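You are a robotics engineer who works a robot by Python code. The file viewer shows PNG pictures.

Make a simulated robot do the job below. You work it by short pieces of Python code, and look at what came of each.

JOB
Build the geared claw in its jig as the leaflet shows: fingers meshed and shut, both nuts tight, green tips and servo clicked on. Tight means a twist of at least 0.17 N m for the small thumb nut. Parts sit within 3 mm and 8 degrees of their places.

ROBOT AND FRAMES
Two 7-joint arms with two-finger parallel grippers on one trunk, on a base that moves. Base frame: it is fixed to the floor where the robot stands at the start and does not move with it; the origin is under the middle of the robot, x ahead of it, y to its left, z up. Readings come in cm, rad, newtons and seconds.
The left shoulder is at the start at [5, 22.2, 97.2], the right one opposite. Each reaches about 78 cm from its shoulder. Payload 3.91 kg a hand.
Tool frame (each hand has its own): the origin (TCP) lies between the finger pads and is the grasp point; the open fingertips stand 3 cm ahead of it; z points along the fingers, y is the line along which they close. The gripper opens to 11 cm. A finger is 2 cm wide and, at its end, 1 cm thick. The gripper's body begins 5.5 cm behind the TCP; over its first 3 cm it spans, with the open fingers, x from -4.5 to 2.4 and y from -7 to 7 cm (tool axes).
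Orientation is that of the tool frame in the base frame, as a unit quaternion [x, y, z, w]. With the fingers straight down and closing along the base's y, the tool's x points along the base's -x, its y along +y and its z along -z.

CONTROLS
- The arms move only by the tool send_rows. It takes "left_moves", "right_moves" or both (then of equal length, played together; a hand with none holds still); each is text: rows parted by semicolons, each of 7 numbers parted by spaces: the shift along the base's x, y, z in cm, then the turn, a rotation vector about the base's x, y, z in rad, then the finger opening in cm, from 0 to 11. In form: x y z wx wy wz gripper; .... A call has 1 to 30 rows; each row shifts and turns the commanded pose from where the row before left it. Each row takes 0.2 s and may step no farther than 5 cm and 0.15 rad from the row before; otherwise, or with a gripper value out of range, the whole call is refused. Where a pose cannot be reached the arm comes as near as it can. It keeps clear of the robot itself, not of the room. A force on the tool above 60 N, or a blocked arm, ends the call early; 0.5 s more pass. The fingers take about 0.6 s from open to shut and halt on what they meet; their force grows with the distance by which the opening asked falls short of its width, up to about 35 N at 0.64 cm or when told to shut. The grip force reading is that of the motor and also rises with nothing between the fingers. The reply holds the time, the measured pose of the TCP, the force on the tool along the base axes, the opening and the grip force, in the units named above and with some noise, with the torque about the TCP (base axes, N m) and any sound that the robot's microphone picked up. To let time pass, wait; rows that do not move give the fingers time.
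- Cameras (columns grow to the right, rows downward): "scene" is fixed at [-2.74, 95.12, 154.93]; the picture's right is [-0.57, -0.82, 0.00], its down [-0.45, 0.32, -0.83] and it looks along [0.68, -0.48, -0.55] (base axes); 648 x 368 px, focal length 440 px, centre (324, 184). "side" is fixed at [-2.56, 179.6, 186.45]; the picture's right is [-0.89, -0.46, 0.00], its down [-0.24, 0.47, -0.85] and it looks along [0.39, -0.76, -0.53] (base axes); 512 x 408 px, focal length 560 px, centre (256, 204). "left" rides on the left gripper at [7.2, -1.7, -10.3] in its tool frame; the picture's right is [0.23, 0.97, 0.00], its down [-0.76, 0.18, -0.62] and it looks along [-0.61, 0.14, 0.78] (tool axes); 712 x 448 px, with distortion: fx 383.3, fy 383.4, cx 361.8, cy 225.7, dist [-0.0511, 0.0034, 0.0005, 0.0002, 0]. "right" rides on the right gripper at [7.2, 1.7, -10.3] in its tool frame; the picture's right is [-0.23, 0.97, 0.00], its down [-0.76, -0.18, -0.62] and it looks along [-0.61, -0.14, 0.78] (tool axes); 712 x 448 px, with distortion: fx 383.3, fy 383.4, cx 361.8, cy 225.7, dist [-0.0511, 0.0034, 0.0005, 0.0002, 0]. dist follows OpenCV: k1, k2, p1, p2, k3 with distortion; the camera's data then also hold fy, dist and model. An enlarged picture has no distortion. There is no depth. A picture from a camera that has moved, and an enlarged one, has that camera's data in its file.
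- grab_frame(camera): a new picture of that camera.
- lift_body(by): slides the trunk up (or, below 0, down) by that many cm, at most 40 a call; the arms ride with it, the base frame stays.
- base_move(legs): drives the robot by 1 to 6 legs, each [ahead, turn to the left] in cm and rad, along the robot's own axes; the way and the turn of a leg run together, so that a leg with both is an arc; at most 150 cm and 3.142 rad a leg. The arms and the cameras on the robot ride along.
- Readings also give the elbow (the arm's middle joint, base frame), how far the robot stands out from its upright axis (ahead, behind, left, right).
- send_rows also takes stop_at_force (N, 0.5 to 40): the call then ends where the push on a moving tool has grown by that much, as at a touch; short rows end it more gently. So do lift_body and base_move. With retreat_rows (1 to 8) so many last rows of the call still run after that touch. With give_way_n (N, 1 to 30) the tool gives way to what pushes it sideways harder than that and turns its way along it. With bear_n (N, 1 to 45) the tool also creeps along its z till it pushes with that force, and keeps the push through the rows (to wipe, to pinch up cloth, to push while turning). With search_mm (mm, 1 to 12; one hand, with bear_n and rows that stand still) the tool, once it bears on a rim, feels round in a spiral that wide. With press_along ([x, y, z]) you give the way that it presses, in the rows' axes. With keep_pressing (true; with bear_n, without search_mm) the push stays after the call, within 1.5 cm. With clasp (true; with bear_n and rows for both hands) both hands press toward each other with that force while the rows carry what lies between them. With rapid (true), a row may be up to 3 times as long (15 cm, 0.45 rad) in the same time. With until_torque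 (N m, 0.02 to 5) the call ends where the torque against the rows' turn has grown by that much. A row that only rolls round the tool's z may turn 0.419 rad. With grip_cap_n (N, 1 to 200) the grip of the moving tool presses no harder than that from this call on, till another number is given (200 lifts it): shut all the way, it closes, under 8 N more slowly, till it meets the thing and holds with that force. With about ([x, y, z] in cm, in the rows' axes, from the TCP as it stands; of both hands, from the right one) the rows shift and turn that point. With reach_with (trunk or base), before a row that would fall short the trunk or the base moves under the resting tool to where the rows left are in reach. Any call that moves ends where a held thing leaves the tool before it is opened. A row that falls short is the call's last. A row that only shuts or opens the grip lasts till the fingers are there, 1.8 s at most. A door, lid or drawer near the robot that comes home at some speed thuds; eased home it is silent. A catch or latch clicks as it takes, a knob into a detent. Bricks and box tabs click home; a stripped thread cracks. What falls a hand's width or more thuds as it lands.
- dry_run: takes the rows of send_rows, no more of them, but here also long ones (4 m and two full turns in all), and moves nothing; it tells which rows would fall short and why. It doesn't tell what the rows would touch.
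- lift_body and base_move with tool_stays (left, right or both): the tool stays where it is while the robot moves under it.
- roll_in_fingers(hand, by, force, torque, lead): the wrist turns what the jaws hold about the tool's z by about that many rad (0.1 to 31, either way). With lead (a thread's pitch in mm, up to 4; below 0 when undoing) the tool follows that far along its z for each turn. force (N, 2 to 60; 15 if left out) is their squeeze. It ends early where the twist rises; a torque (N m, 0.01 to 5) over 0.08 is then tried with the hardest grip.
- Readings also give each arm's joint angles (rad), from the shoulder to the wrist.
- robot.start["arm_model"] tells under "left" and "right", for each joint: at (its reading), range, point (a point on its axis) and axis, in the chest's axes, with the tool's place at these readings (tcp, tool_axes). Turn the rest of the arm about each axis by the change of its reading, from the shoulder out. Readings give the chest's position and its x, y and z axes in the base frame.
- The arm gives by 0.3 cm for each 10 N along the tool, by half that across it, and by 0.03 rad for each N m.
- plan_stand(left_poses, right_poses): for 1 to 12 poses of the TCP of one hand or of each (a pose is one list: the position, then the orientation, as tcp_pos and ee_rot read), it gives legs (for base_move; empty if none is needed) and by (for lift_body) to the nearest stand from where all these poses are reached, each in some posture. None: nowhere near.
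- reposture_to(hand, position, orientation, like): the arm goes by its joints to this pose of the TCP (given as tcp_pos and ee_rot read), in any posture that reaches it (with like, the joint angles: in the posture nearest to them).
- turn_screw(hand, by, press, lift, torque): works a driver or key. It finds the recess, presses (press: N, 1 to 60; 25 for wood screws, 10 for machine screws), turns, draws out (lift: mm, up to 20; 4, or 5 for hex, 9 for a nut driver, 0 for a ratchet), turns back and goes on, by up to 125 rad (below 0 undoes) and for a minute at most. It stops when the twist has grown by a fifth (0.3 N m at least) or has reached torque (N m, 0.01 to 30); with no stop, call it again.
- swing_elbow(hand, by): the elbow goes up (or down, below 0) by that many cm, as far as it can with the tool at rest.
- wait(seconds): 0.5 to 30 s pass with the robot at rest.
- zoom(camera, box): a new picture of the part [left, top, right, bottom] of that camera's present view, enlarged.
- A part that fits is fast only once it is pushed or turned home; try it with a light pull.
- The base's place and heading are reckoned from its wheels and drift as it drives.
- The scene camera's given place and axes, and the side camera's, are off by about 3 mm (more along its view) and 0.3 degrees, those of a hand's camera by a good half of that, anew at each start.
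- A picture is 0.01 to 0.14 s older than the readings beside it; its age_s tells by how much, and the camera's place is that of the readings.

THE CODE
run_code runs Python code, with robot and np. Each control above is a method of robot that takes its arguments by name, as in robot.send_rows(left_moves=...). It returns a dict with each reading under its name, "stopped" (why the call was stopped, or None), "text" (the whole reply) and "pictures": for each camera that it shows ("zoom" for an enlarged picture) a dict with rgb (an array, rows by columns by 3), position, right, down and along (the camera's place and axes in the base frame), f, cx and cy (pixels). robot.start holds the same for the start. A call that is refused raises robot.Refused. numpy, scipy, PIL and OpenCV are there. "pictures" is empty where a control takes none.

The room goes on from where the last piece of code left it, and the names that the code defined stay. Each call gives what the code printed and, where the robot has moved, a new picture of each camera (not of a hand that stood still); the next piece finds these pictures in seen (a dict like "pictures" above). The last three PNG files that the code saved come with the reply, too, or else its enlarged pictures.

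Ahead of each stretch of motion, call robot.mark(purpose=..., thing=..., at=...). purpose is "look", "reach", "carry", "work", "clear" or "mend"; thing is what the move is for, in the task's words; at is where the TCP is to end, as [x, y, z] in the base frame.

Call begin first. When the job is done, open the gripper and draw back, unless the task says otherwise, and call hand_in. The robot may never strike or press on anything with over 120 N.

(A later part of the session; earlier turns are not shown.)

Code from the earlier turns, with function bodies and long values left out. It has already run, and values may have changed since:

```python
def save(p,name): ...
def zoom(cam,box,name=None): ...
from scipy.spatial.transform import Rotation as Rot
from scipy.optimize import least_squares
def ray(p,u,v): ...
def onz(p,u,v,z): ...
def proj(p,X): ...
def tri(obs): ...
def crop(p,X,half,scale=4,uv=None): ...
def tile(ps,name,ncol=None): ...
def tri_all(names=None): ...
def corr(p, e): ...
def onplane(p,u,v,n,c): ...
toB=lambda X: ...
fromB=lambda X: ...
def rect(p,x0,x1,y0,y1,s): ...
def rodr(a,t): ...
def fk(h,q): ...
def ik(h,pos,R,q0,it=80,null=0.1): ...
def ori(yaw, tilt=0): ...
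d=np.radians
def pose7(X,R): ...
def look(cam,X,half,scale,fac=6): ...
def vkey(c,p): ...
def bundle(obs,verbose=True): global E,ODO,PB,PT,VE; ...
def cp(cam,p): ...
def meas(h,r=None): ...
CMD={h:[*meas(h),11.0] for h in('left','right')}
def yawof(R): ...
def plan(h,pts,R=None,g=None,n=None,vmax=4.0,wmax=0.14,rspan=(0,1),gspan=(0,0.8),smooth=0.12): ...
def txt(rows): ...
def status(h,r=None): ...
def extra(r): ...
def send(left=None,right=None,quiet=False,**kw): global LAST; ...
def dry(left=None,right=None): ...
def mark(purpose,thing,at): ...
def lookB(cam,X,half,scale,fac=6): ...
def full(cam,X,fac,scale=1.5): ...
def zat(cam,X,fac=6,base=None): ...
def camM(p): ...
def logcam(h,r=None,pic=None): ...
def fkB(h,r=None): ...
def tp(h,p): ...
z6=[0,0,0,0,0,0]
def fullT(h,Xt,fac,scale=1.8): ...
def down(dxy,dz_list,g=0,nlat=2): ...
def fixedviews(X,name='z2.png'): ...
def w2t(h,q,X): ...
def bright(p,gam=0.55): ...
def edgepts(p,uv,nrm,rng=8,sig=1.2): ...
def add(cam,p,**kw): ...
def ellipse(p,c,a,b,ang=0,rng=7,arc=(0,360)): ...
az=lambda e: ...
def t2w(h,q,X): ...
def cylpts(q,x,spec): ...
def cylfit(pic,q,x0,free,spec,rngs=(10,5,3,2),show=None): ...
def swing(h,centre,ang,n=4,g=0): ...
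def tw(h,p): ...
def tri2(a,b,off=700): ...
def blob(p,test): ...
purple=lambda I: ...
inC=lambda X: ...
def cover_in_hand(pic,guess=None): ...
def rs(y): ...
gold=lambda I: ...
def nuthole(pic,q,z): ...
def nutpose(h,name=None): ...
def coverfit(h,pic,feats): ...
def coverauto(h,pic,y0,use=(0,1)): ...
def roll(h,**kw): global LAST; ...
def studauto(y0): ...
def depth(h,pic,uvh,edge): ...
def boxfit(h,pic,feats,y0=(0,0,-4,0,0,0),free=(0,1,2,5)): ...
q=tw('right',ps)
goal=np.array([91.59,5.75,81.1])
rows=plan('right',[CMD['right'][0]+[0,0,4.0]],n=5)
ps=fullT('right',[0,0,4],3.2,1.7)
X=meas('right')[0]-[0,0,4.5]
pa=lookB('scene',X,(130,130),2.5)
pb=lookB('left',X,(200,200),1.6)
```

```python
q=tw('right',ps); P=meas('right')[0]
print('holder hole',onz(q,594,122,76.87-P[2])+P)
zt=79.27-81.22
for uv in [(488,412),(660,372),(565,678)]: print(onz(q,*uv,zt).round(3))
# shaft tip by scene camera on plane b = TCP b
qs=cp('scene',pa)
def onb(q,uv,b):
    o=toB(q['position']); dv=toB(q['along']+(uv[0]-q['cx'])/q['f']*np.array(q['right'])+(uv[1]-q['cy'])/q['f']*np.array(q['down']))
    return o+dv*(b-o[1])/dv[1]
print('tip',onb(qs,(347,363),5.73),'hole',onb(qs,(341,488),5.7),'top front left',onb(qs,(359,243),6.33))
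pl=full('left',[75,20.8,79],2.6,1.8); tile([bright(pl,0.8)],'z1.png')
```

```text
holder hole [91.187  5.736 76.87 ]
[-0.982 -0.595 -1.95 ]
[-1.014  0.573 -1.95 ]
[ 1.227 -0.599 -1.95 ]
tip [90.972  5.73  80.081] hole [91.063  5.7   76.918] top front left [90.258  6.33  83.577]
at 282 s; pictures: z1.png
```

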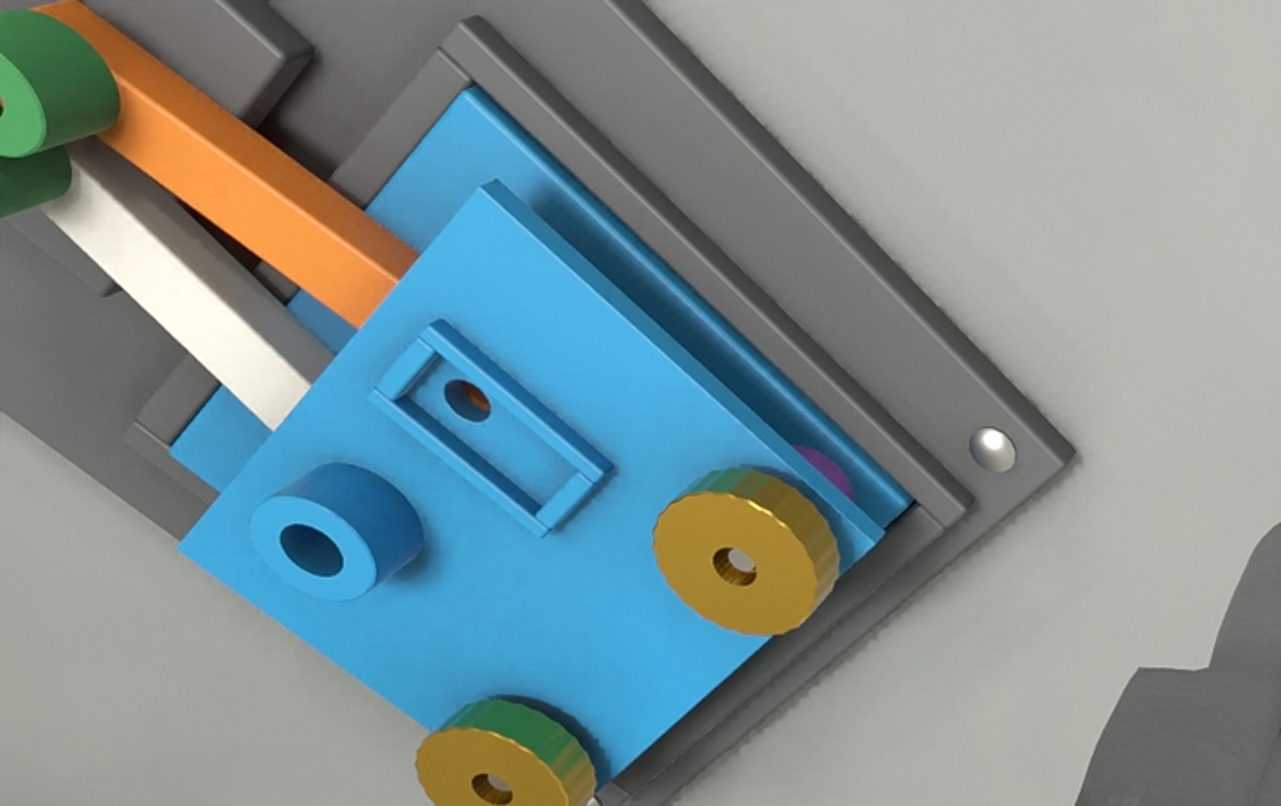

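```python
ql=tw('left',pl); PL=meas('left')[0]
hole=onz(ql,467,400,78.96-PL[2])+PL; print('hole',hole)
for uv in [(443,318),(613,466),(543,537),(369,394)]: print(onz(ql,*uv,79.26-PL[2])+PL)
p0=CMD['right'][0]
goal=np.array([hole[0]+0.52,hole[1],84.95])
rows=plan('right',[p0+[-4,4,2.0],goal+[1.0,-1.0,2.3],goal],ori(d(0.6),0),vmax=3.2)
print((p0+np.cumsum(rows[:,:3],0)).round(2))
r=send(right=rows)
ps=fullT('right',[0,0,5],2.6,1.8); tile([bright(ps,0.6)],'z1.png')
pl2=full('left',hole+[0.5,0,1],6,1.7); tile([bright(pl2,0.6)],'z2.png')
```

```text
hole [75.761 22.056 78.96 ]
[74.889 23.205 79.26 ]
[77.776 23.198 79.26 ]
[77.805 21.13  79.26 ]
[74.844 21.126 79.26 ]
[[91.24  6.1  85.28]
 [90.18  7.16 85.81]
 [88.44  8.9  86.66]
 [86.49 10.96 87.11]
 [84.53 13.11 87.14]
 [82.57 15.26 87.17]
 [80.61 17.41 87.2 ]
 [78.65 19.56 87.23]
 [77.12 21.21 86.6 ]
 [76.48 21.86 85.4 ]
 [76.28 22.06 84.95]]
right t 284.2 pos [76.205 21.821 84.97 ] cmd [76.281 22.056 84.95 ] yaw 0.29 zaxis [ 0.002  0.004 -1.   ] F [-0.6  0.5 -0.5] T [-0.01 -0.02 -0.01] w 1.09 gf 34.8 
   q [1.501, -0.216, -1.724, 1.393, -1.614, 1.421, -1.531] elbow [ 75.6  -6.7 107.9] chest z 110.61
  > right joints allow a turn about the tool's z of: [4.538, -1.396]
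at 284 s; pictures: scene, right, side, z1.png, z2.png
```

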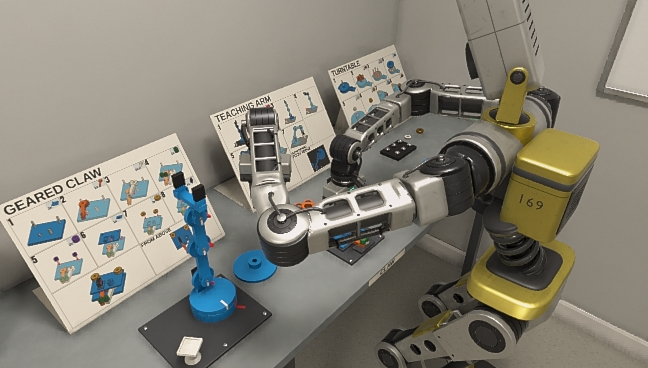

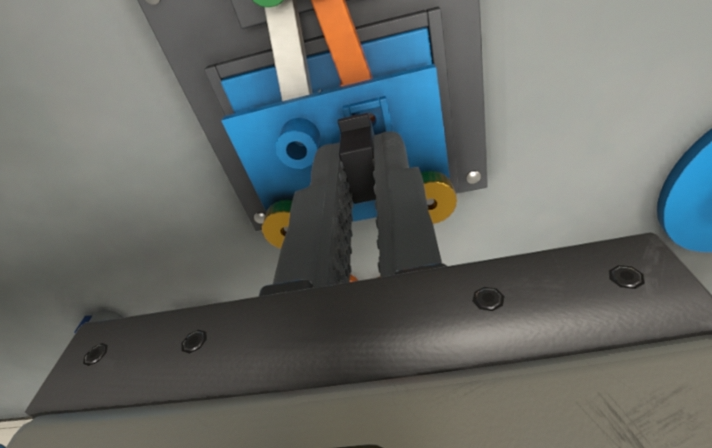

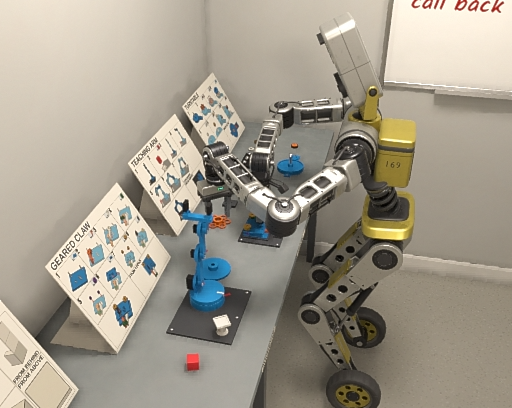

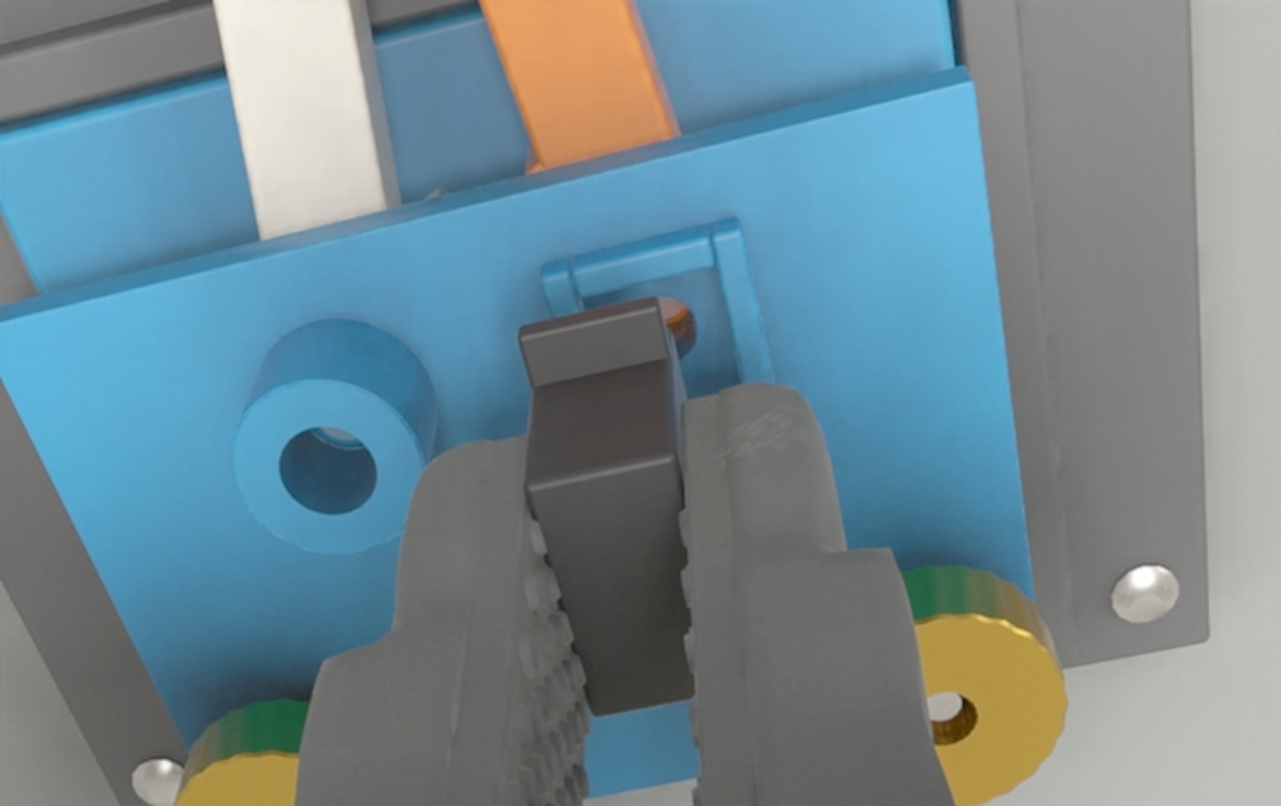

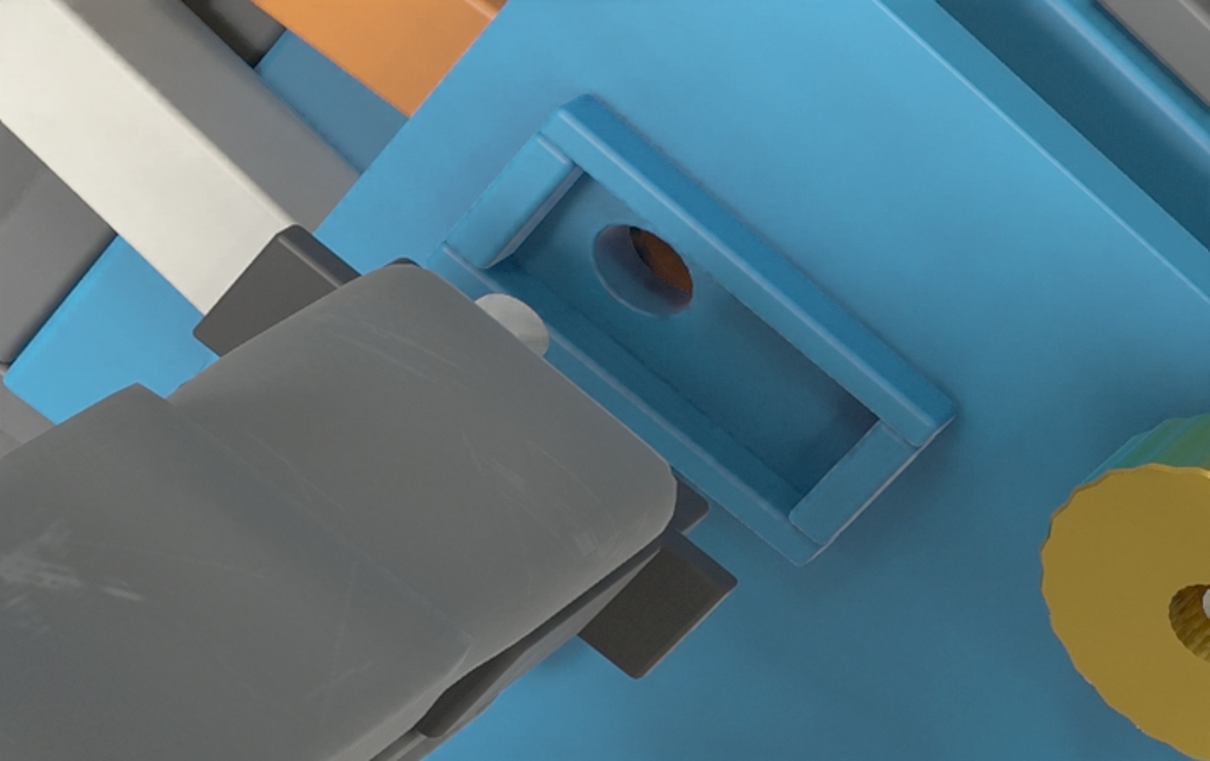

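```python
y,f=coverfit('right',ps,[([0,0,1.4],(328,471)),([4.2,5.2,1.4],(946,717))])
qr=tw('right',ps); P=meas('right')[0]; print(y[:3]+P)
zc=y[2]
for nm,uv,dz in [('rim FL',(739,226),.3),('rim FR',(542,272),.3),('rim inner FL',(717,264),.3),('rim inner FR',(580,296),.3),('rim inner L back',(741,380),.3),('cover FL',(973,83),0),('cover L',(1031,595),0),('cover F',(0,323),0),('hole L edge',(697,325),0)]:
    print(nm,onz(qr,*uv,zc+dz).round(3))
for nm,uv,z in [('top FR',(529,490),-1.95),('top FL',(676,455),-1.95),('top BR',(593,716),-1.95),('ear FR',(519,340),-3.5),('ear FL',(660,306),-3.5)]:
    print(nm,onz(qr,*uv,z).round(3))
print('left camera')
ql=tw('left',pl2); PL=meas('left')[0]
def L(uv,z): return onz(ql,*uv,z-PL[2])+PL
hl=L((643,270),78.96); print('hole',hl)
for nm,uv,z in [('inner FL',(577,163),79.26),('inner FR',(482,268),79.26),('inner BL',(880,418),79.26),('inner BR',(789,519),79.26)]: print(nm,(L(uv,z)-hl).round(3))
for nm,uv,z in [('ear FL',(279,233),-3.5),('ear FR',(192,331),-3.5),('ear BL',(727,588),-3.5),('ear BR',(638,681),-3.5),('bot FL',(405,256),-4.35),('bot BL',(711,507),-4.35),('tip',(514,325),-5.2)]: print(nm,(L(uv,P[2]+z)-hl).round(3))
```

```text
cover yaw 1.26 res 0.0 hole L [ 3.824  2.493 -5.921] hole R [ 3.983 -4.705 -5.921] servo hole [-0.331  0.401 -5.921]
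[75.945 19.023 79.049]
rim FL [-1.264  1.324 -5.621]
rim FR [-1.245 -0.532 -5.621]
rim inner FL [-0.961  1.062 -5.621]
rim inner FR [-0.943 -0.244 -5.621]
rim inner L back [ 0.216  1.071 -5.621]
cover FL [-1.95   3.568 -5.921]
cover L [ 3.469  3.647 -5.921]
cover F [-1.797 -5.763 -5.921]
hole L edge [-0.295  0.751 -5.921]
top FR [-0.968 -0.584 -1.95 ]
top FL [-1.007  0.584 -1.95 ]
top BR [ 1.224 -0.598 -1.95 ]
ear FR [-1.527 -0.584 -3.5  ]
ear FL [-1.554  0.607 -3.5  ]
left camera
hole [75.772 22.049 78.96 ]
inner FL [-0.67   0.596  0.3  ]
inner FR [-0.664 -0.715  0.3  ]
inner BL [1.709 0.626 0.3  ]
inner BR [ 1.762 -0.691  0.3  ]
ear FL [-1.246  0.255  2.51 ]
ear FR [-1.251 -0.905  2.51 ]
ear BL [1.93  0.307 2.51 ]
ear BR [ 1.955 -0.906  2.51 ]
bot FL [-0.814  0.068  1.66 ]
bot BL [1.459 0.067 1.66 ]
tip [-0.226 -0.508  0.81 ]
at 284 s; pictures: none, as the robot has not moved
```

```python
rows=np.array(down([0.15,0.29],[0.3,0.3,0.1]),float); rows[:2,5]=d(0.25)
r=send(right=rows)
ps=fullT('right',[0,0,5],2.6,1.8); tile([bright(ps,0.6)],'z1.png')
pl2=full('left',hole+[0.5,0,1],6,1.7); tile([bright(pl2,0.6)],'z2.png')
```

```text
right t 285.2 pos [76.291 22.181 84.28 ] cmd [76.431 22.346 84.25 ] yaw 0.87 zaxis [ 0.002  0.002 -1.   ] F [ 0.7  0.8 -0.4] T [ 0.03 -0.04  0.03] w 1.09 gf 35.3 
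   q [1.489, -0.234, -1.735, 1.36, -1.621, 1.41, -1.555] elbow [ 75.5  -6.4 108.2] chest z 110.61
  > right joints allow a turn about the tool's z of: [4.538, -1.396]
at 285 s; pictures: scene, right, side, z1.png, z2.png
```

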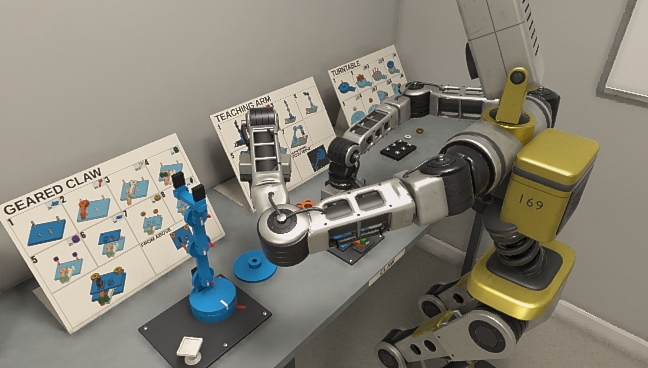

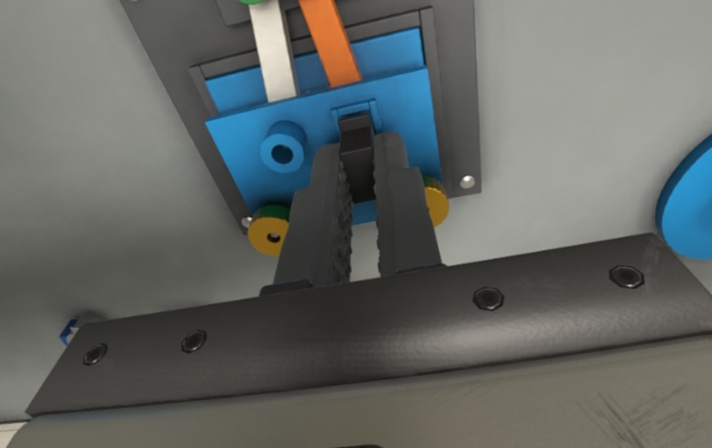

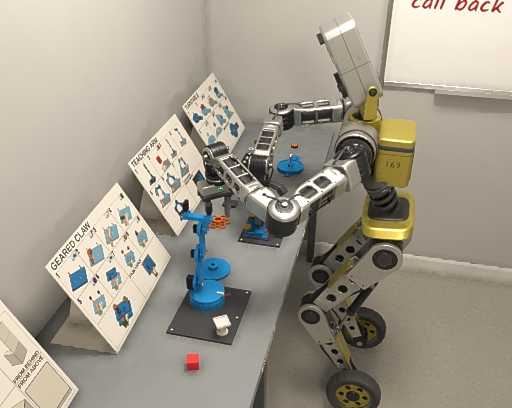

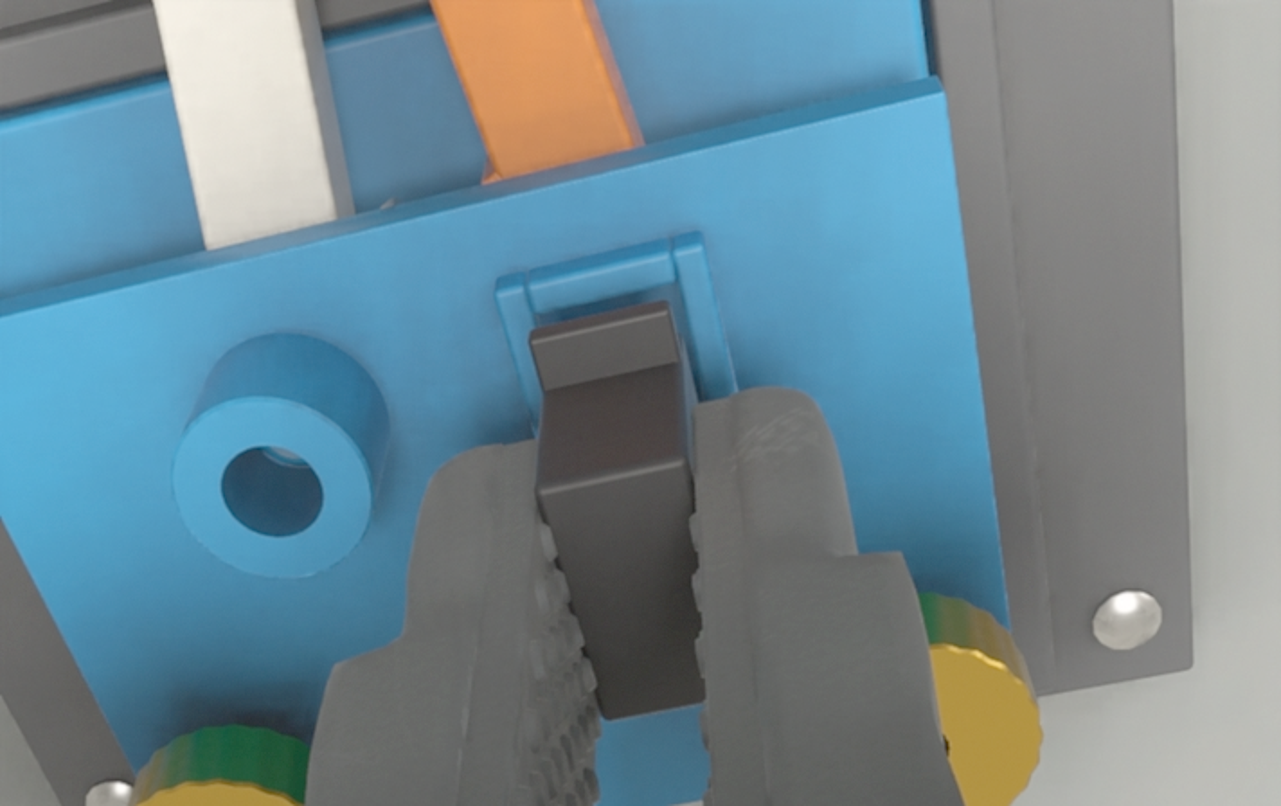

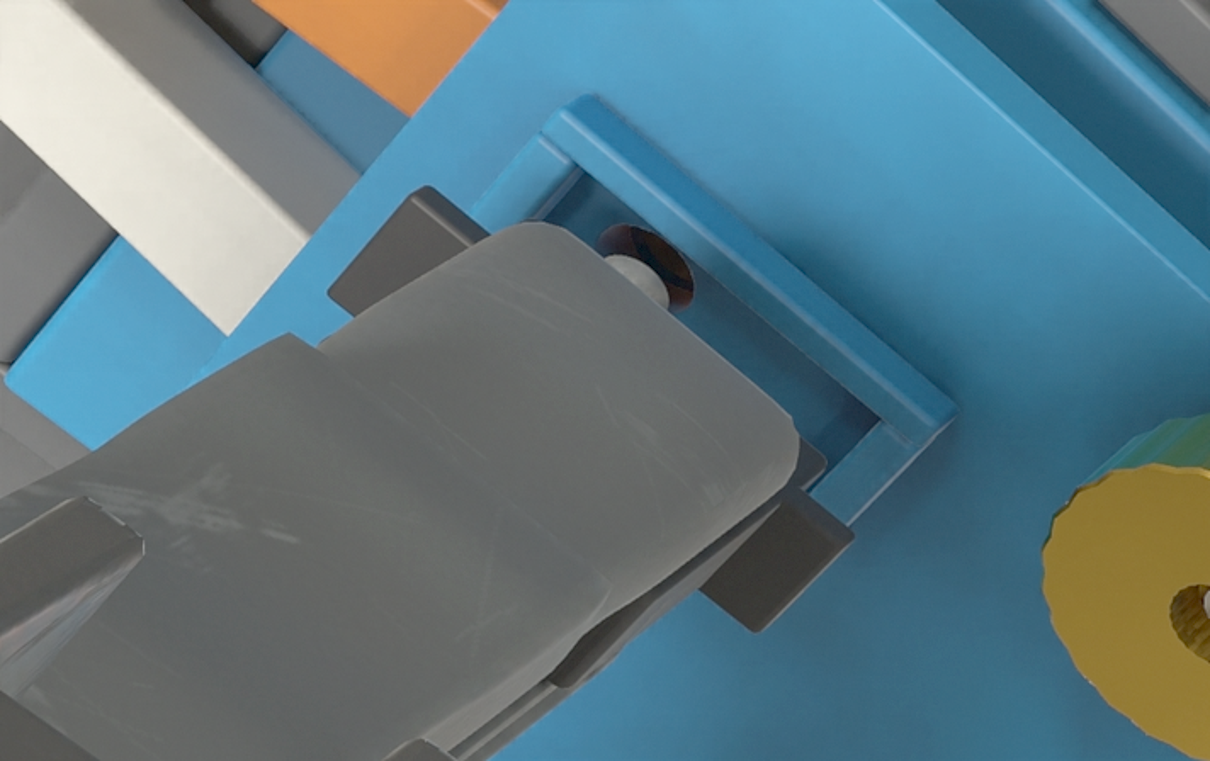

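```python
qr=tw('right',ps); P=meas('right')[0]; zc=79.0-P[2]
for nm,uv,dz in [('rim FL',(703,239),.3),('rim FR',(497,287),.3),('boss',(272,491),1.4),('cover FL',(944,92),0),('cover L',(1009,625),0),('cover F',(0,319),0)]:
    print(nm,onz(qr,*uv,zc+dz).round(3))
for nm,uv,z in [('top FR',(539,494),-1.95),('top FL',(686,459),-1.95),('top BR',(603,720),-1.95),('ear FR',(529,344),-3.5),('ear FL',(670,310),-3.5)]:
    print(nm,onz(qr,*uv,z).round(3))
ql=tw('left',pl2)
for nm,uv,z in [('ear FL',(413,193),-3.58),('ear FR',(326,291),-3.58),('ear BL',(845,543),-3.58),('ear BR',(757,635),-3.58),('bot BL',(829,466),-4.25),('tip',(634,285),-5.1)]: print(nm,(L(uv,P[2]+z)-hl).round(3))
```

```text
rim FL [-1.524  0.892 -4.98 ]
rim FR [-1.485 -0.985 -4.98 ]
boss [-0.505 -3.258 -3.88 ]
cover FL [-2.223  3.118 -5.28 ]
cover L [ 3.252  3.226 -5.28 ]
cover F [-2.042 -5.574 -5.28 ]
top FR [-0.961 -0.604 -1.95 ]
top FL [-1.013  0.564 -1.95 ]
top BR [ 1.232 -0.597 -1.95 ]
ear FR [-1.519 -0.613 -3.5  ]
ear FL [-1.559  0.577 -3.5  ]
ear FL [-1.002  0.601  1.74 ]
ear FR [-1.   -0.57  1.74]
ear BL [2.189 0.662 1.74 ]
ear BR [ 2.219 -0.547  1.74 ]
bot BL [1.743 0.571 1.07 ]
tip [0.045 0.003 0.22 ]
at 285 s; pictures: none, as the robot has not moved
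```

```python
r=send(right=down([-0.11,-0.07],[0.05,0.15,0.2,0.2,0.15,0.15,0.12,0.1,0.1,0.1]),stop_at_force=4)
ps=fullT('right',[0,0,5],2.6,1.8); tile([bright(ps,0.6)],'z1.png')
pl2=full('left',hole+[0.5,0,1],6,1.7); tile([bright(pl2,0.6)],'z2.png')
```

```text
right t 287.1 pos [76.262 22.229 83.68 ] cmd [76.262 22.229 83.68 ] yaw 0.87 zaxis [ 0.002  0.002 -1.   ] F [0.7 0.2 1.1] T [0.   0.01 0.03] w 1.09 gf 35.0 
   q [1.477, -0.236, -1.745, 1.358, -1.63, 1.401, -1.55] elbow [ 74.9  -6.3 107.8] chest z 110.6
  > right joints allow a turn about the tool's z of: [4.538, -1.396]
  > stopped in row 7 (right hand): the force on the tool changed by as much as was asked; the commanded pose now lies on the row's line, as far along as the tool got
  STOPPED: stopped in row 7 (right hand): the force on the tool changed by as much as was asked; the commanded pose now lies on the row's line, as far along as the tool got
at 287 s; pictures: scene, right, side, z1.png, z2.png
```

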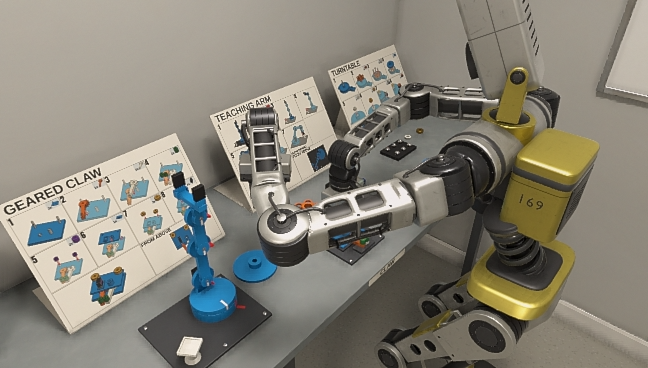

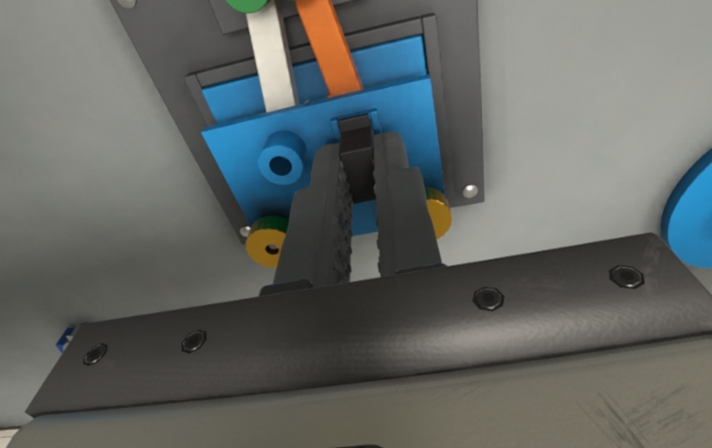

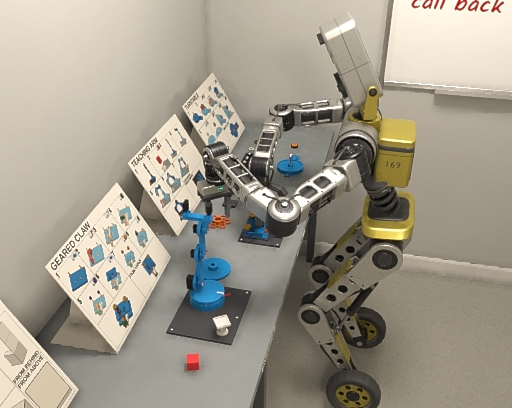

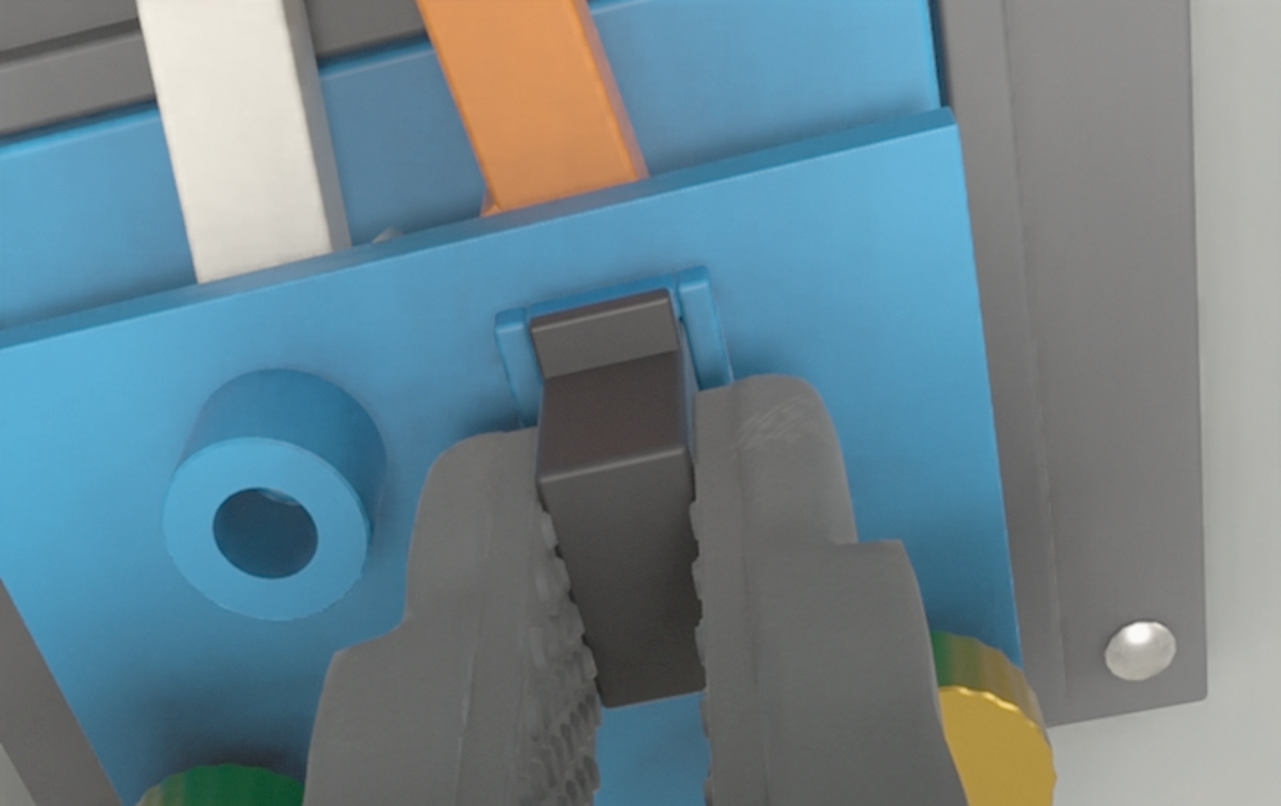

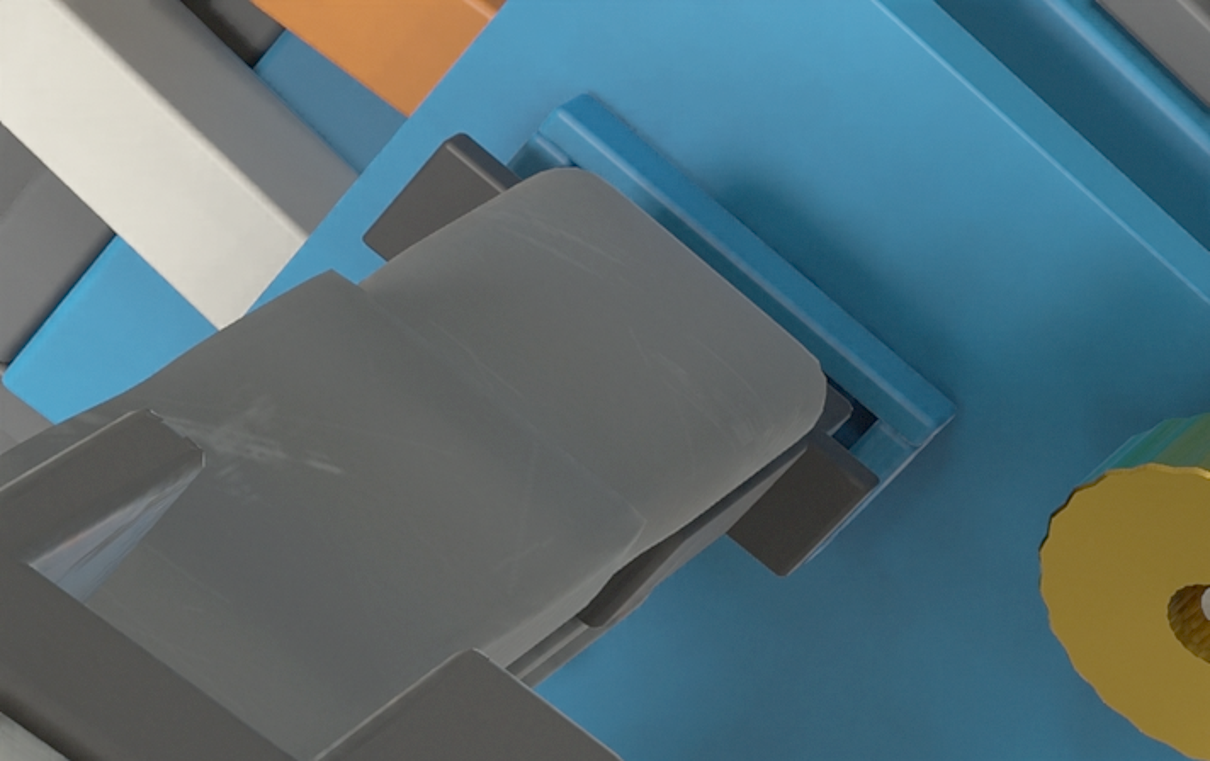

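```python
qr=tw('right',ps); P=meas('right')[0]; zc=79.0-P[2]
for nm,uv,dz in [('rim FL',(709,277),.3),('rim FR',(495,326),.3),('boss',(265,533),1.4),('cover FL',(957,124),0),('cover L',(1021,665),0),('cover F',(0,350),0)]:
    print(nm,onz(qr,*uv,zc+dz).round(3))
for nm,uv,z in [('top FR',(538,481),-1.95),('top FL',(686,446),-1.95),('top BR',(603,708),-1.95),('ear FR',(529,331),-3.55),('ear FL',(670,297),-3.55)]:
    print(nm,onz(qr,*uv,z).round(3))
ql=tw('left',pl2)
for nm,uv,z in [('ear FL',(447,139),-3.58),('ear FR',(361,238),-3.58),('ear BL',(871,487),-3.58),('ear BR',(782,578),-3.58),('bot BL',(854,411),-4.25)]: print(nm,(L(uv,P[2]+z)-hl).round(3))
pz=fullT('right',[1.3,0,4],6,1.7); tile([bright(pz,0.55)],'z1.png')
pb=lookB('side',hole+[0.5,0,1],(110,110),3.5); tile([bright(pb,0.6)],'z2.png')
```

```text
rim FL [-1.31   0.882 -4.38 ]
rim FR [-1.27  -1.025 -4.38 ]
boss [-0.303 -3.294 -3.28 ]
cover FL [-2.042  3.122 -4.68 ]
cover L [ 3.5    3.225 -4.68 ]
cover F [-1.867 -5.475 -4.68 ]
top FR [-0.971 -0.611 -1.95 ]
top FL [-1.021  0.564 -1.95 ]
top BR [ 1.231 -0.598 -1.95 ]
ear FR [-1.507 -0.62  -3.55 ]
ear FL [-1.547  0.574 -3.55 ]
ear FL [-1.149  0.674  1.14 ]
ear FR [-1.139 -0.505  1.14 ]
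ear BL [2.041 0.741 1.14 ]
ear BR [ 2.061 -0.474  1.14 ]
bot BL [1.588 0.649 0.47 ]
at 287 s; pictures: z1.png, z2.png
```

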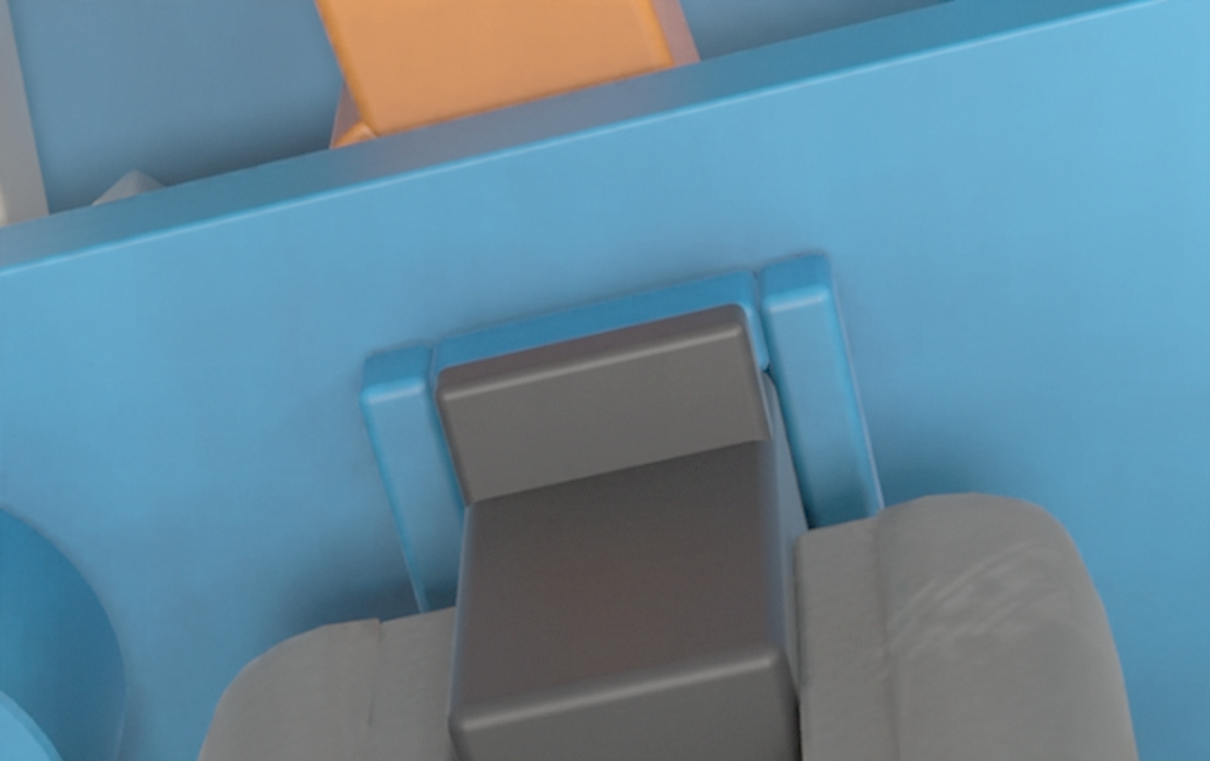

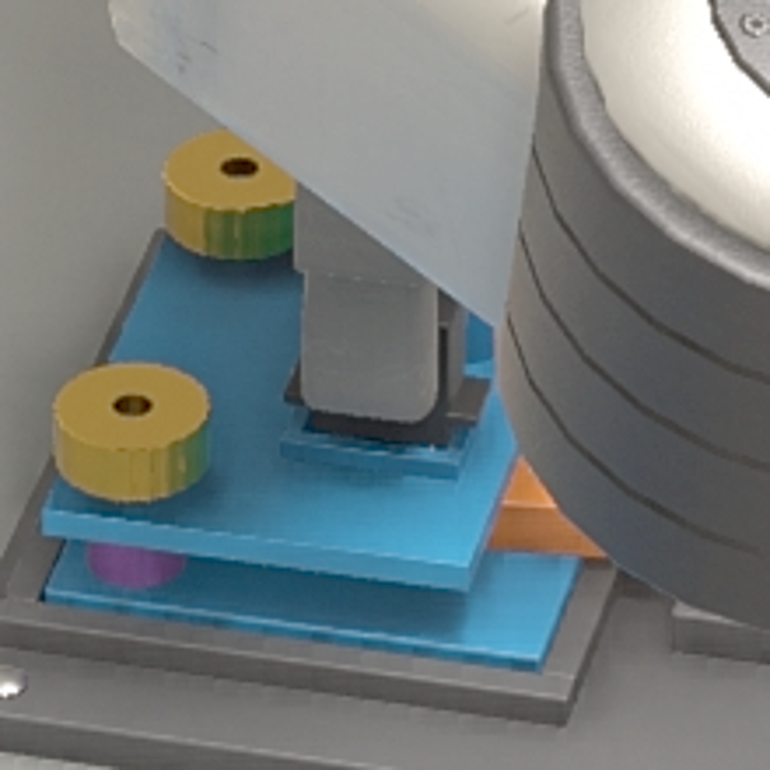

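```python
r=send(right=down([0.08,-0.06],[0.0,0.0,0.05,0.1,0.1,0.1,0.1,0.1]),stop_at_force=4)
pz=fullT('right',[1.3,0,4],6,1.7); tile([bright(pz,0.55)],'z1.png')
pl2=full('left',hole+[0.5,0,1],6,1.7); tile([bright(pl2,0.6)],'z2.png')
```

```text
right t 288.8 pos [76.397 22.279 83.7  ] cmd [76.397 22.279 83.7  ] yaw 0.87 zaxis [ 0.002  0.002 -1.   ] F [-0.1 -0.8  0.5] T [-0.01 -0.05  0.03] w 1.09 gf 35.3 
   q [1.477, -0.232, -1.747, 1.361, -1.63, 1.4, -1.552] elbow [ 75.2  -6.5 107.7] chest z 110.61
  > right joints allow a turn about the tool's z of: [4.538, -1.396]
  > stopped in row 6 (right hand): the force on the tool changed by as much as was asked; the commanded pose now lies on the row's line, as far along as the tool got
  STOPPED: stopped in row 6 (right hand): the force on the tool changed by as much as was asked; the commanded pose now lies on the row's line, as far along as the tool got
at 289 s; pictures: scene, side, z1.png, z2.png
```

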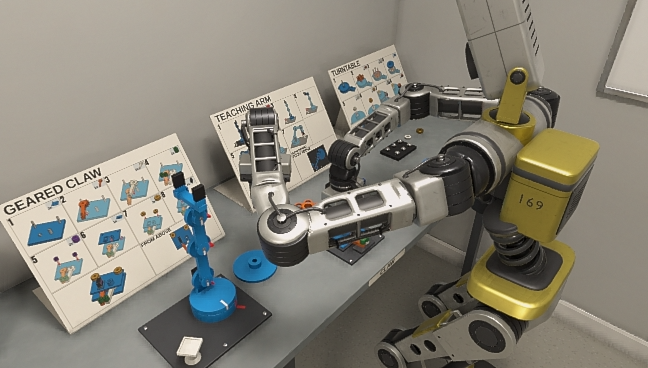

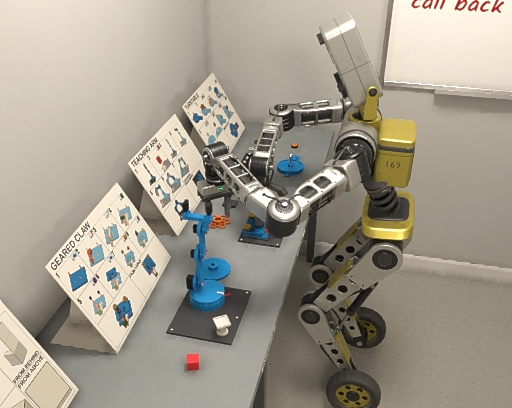

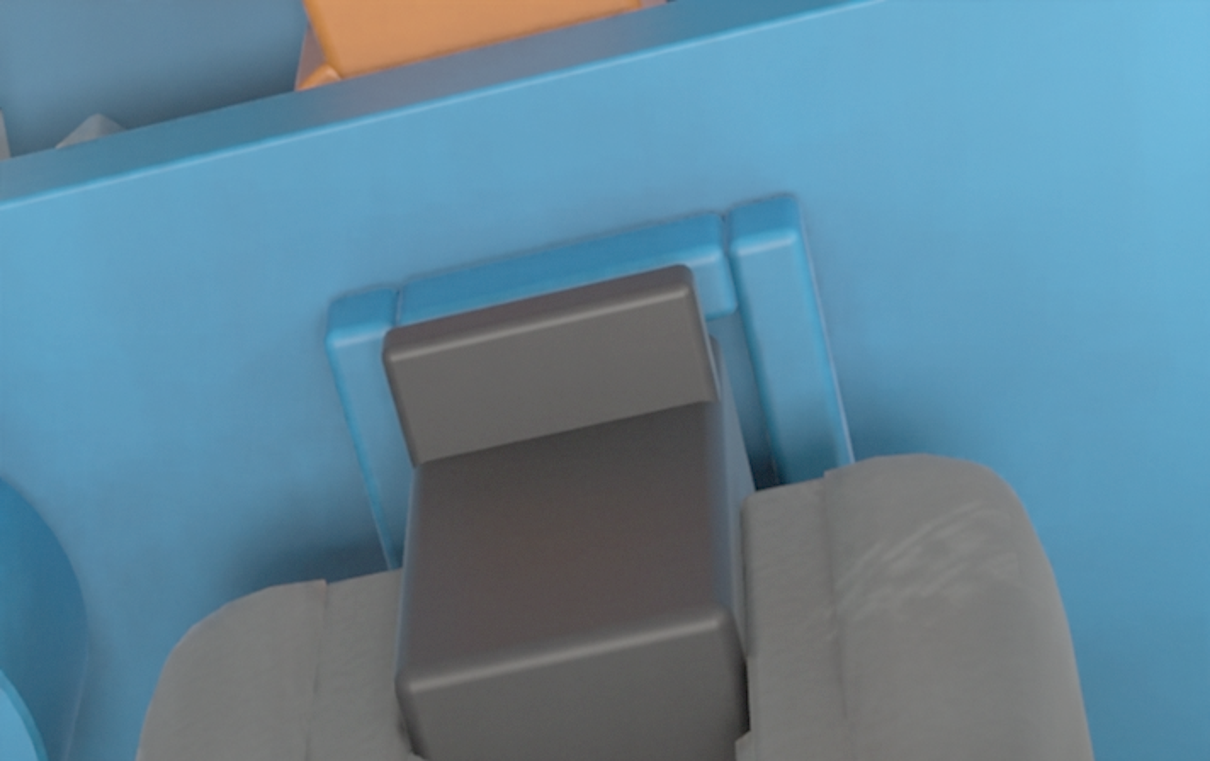

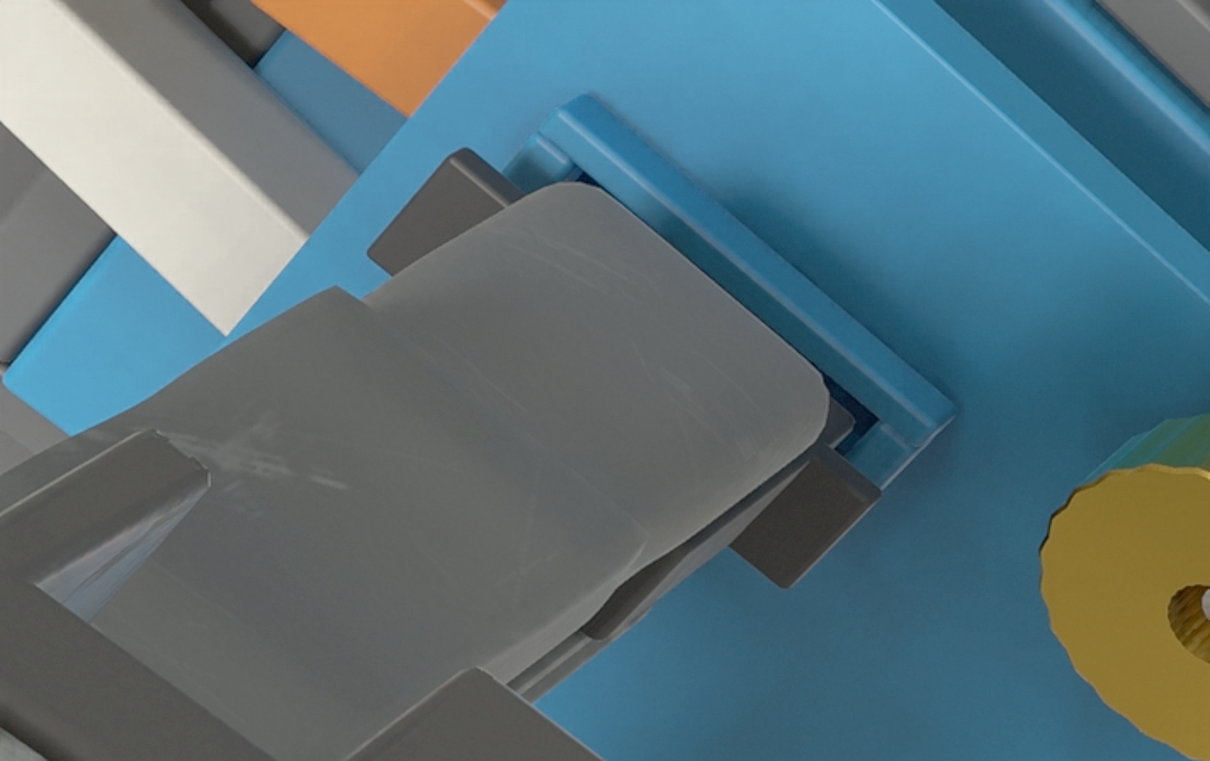

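```python
qr=tw('right',pz); P=meas('right')[0]; zc=79.0-P[2]
for nm,uv,dz in [('rim FL',(803,232),.35),('rim FR',(327,345),.35),('inner FL',(731,250),.35),('inner L',(737,314),.35),('inner L2',(778,483),.35),('outer L2',(851,462),.35),('outer R2',(388,566),.35)]:
    print(nm,onz(qr,*uv,zc+dz).round(3))
for nm,uv,z in [('top FR',(399,688),-1.95),('top FL',(727,612),-1.95),('ear FR',(383,359),-3.55),('ear FL',(693,287),-3.55),('bot FL',(719,340),-4.3),('bot L',(755,490),-4.3)]:
    print(nm,onz(qr,*uv,z).round(3))
ql=tw('left',pl2)
for nm,uv,z in [('ear FL',(451,154),-3.58),('ear FR',(365,253),-3.58),('ear BL',(875,499),-3.58),('ear BR',(786,590),-3.58),('bot BL',(857,423),-4.3)]: print(nm,(L(uv,P[2]+z)-hl).round(3))
```

```text
rim FL [-1.336  0.987 -4.35 ]
rim FR [-1.28  -0.944 -4.35 ]
inner FL [-1.324  0.699 -4.35 ]
inner L [-1.063  0.672 -4.35 ]
inner L2 [-0.323  0.697 -4.35 ]
outer L2 [-0.351  1.003 -4.35 ]
outer R2 [-0.301 -0.944 -4.35 ]
top FR [-0.974 -0.623 -1.95 ]
top FL [-1.019  0.563 -1.95 ]
ear FR [-1.507 -0.619 -3.55 ]
ear FL [-1.537  0.576 -3.55 ]
bot FL [-0.994  0.584 -4.3  ]
bot L [-0.336  0.603 -4.3  ]
ear FL [-1.085  0.611  1.16 ]
ear FR [-1.074 -0.571  1.16 ]
ear BL [2.101 0.694 1.16 ]
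ear BR [ 2.122 -0.523  1.16 ]
bot BL [1.64  0.556 0.44 ]
at 289 s; pictures: none, as the robot has not moved
```

```python
mark('work','servo',[76.4,22.29,83.25])
r=send(right=down([0.01,0.035],[0.03,0.07,0.1,0.1,0.1,0.1,0.1,0.1,0.1,0.1,0.1,0.1]),stop_at_force=15)
pz=fullT('right',[1.3,0,4],6,1.7); tile([bright(pz,0.55)],'z1.png')
pl2=full('left',hole+[0.5,0,1],6,1.7); tile([bright(pl2,0.6)],'z2.png')
```

```text
right t 291.9 pos [76.325 22.235 83.23 ] cmd [76.325 22.235 83.23 ] yaw 0.76 zaxis [ 0.002  0.002 -1.   ] F [ 0.1 -0.   0.3] T [-0.01  0.02  0.02] w 1.09 gf 34.6 
   q [1.471, -0.236, -1.752, 1.353, -1.634, 1.395, -1.555] elbow [ 75.   -6.2 107.4] chest z 110.59
  > right joints allow a turn about the tool's z of: [4.538, -1.396]
  > heard: snap
  > stopped in row 12 (right hand): the force on the tool changed by as much as was asked; the commanded pose now lies on the row's line, as far along as the tool got
  STOPPED: stopped in row 12 (right hand): the force on the tool changed by as much as was asked; the commanded pose now lies on the row's line, as far along as the tool got
at 292 s; pictures: scene, right, side, z1.png, z2.png
```

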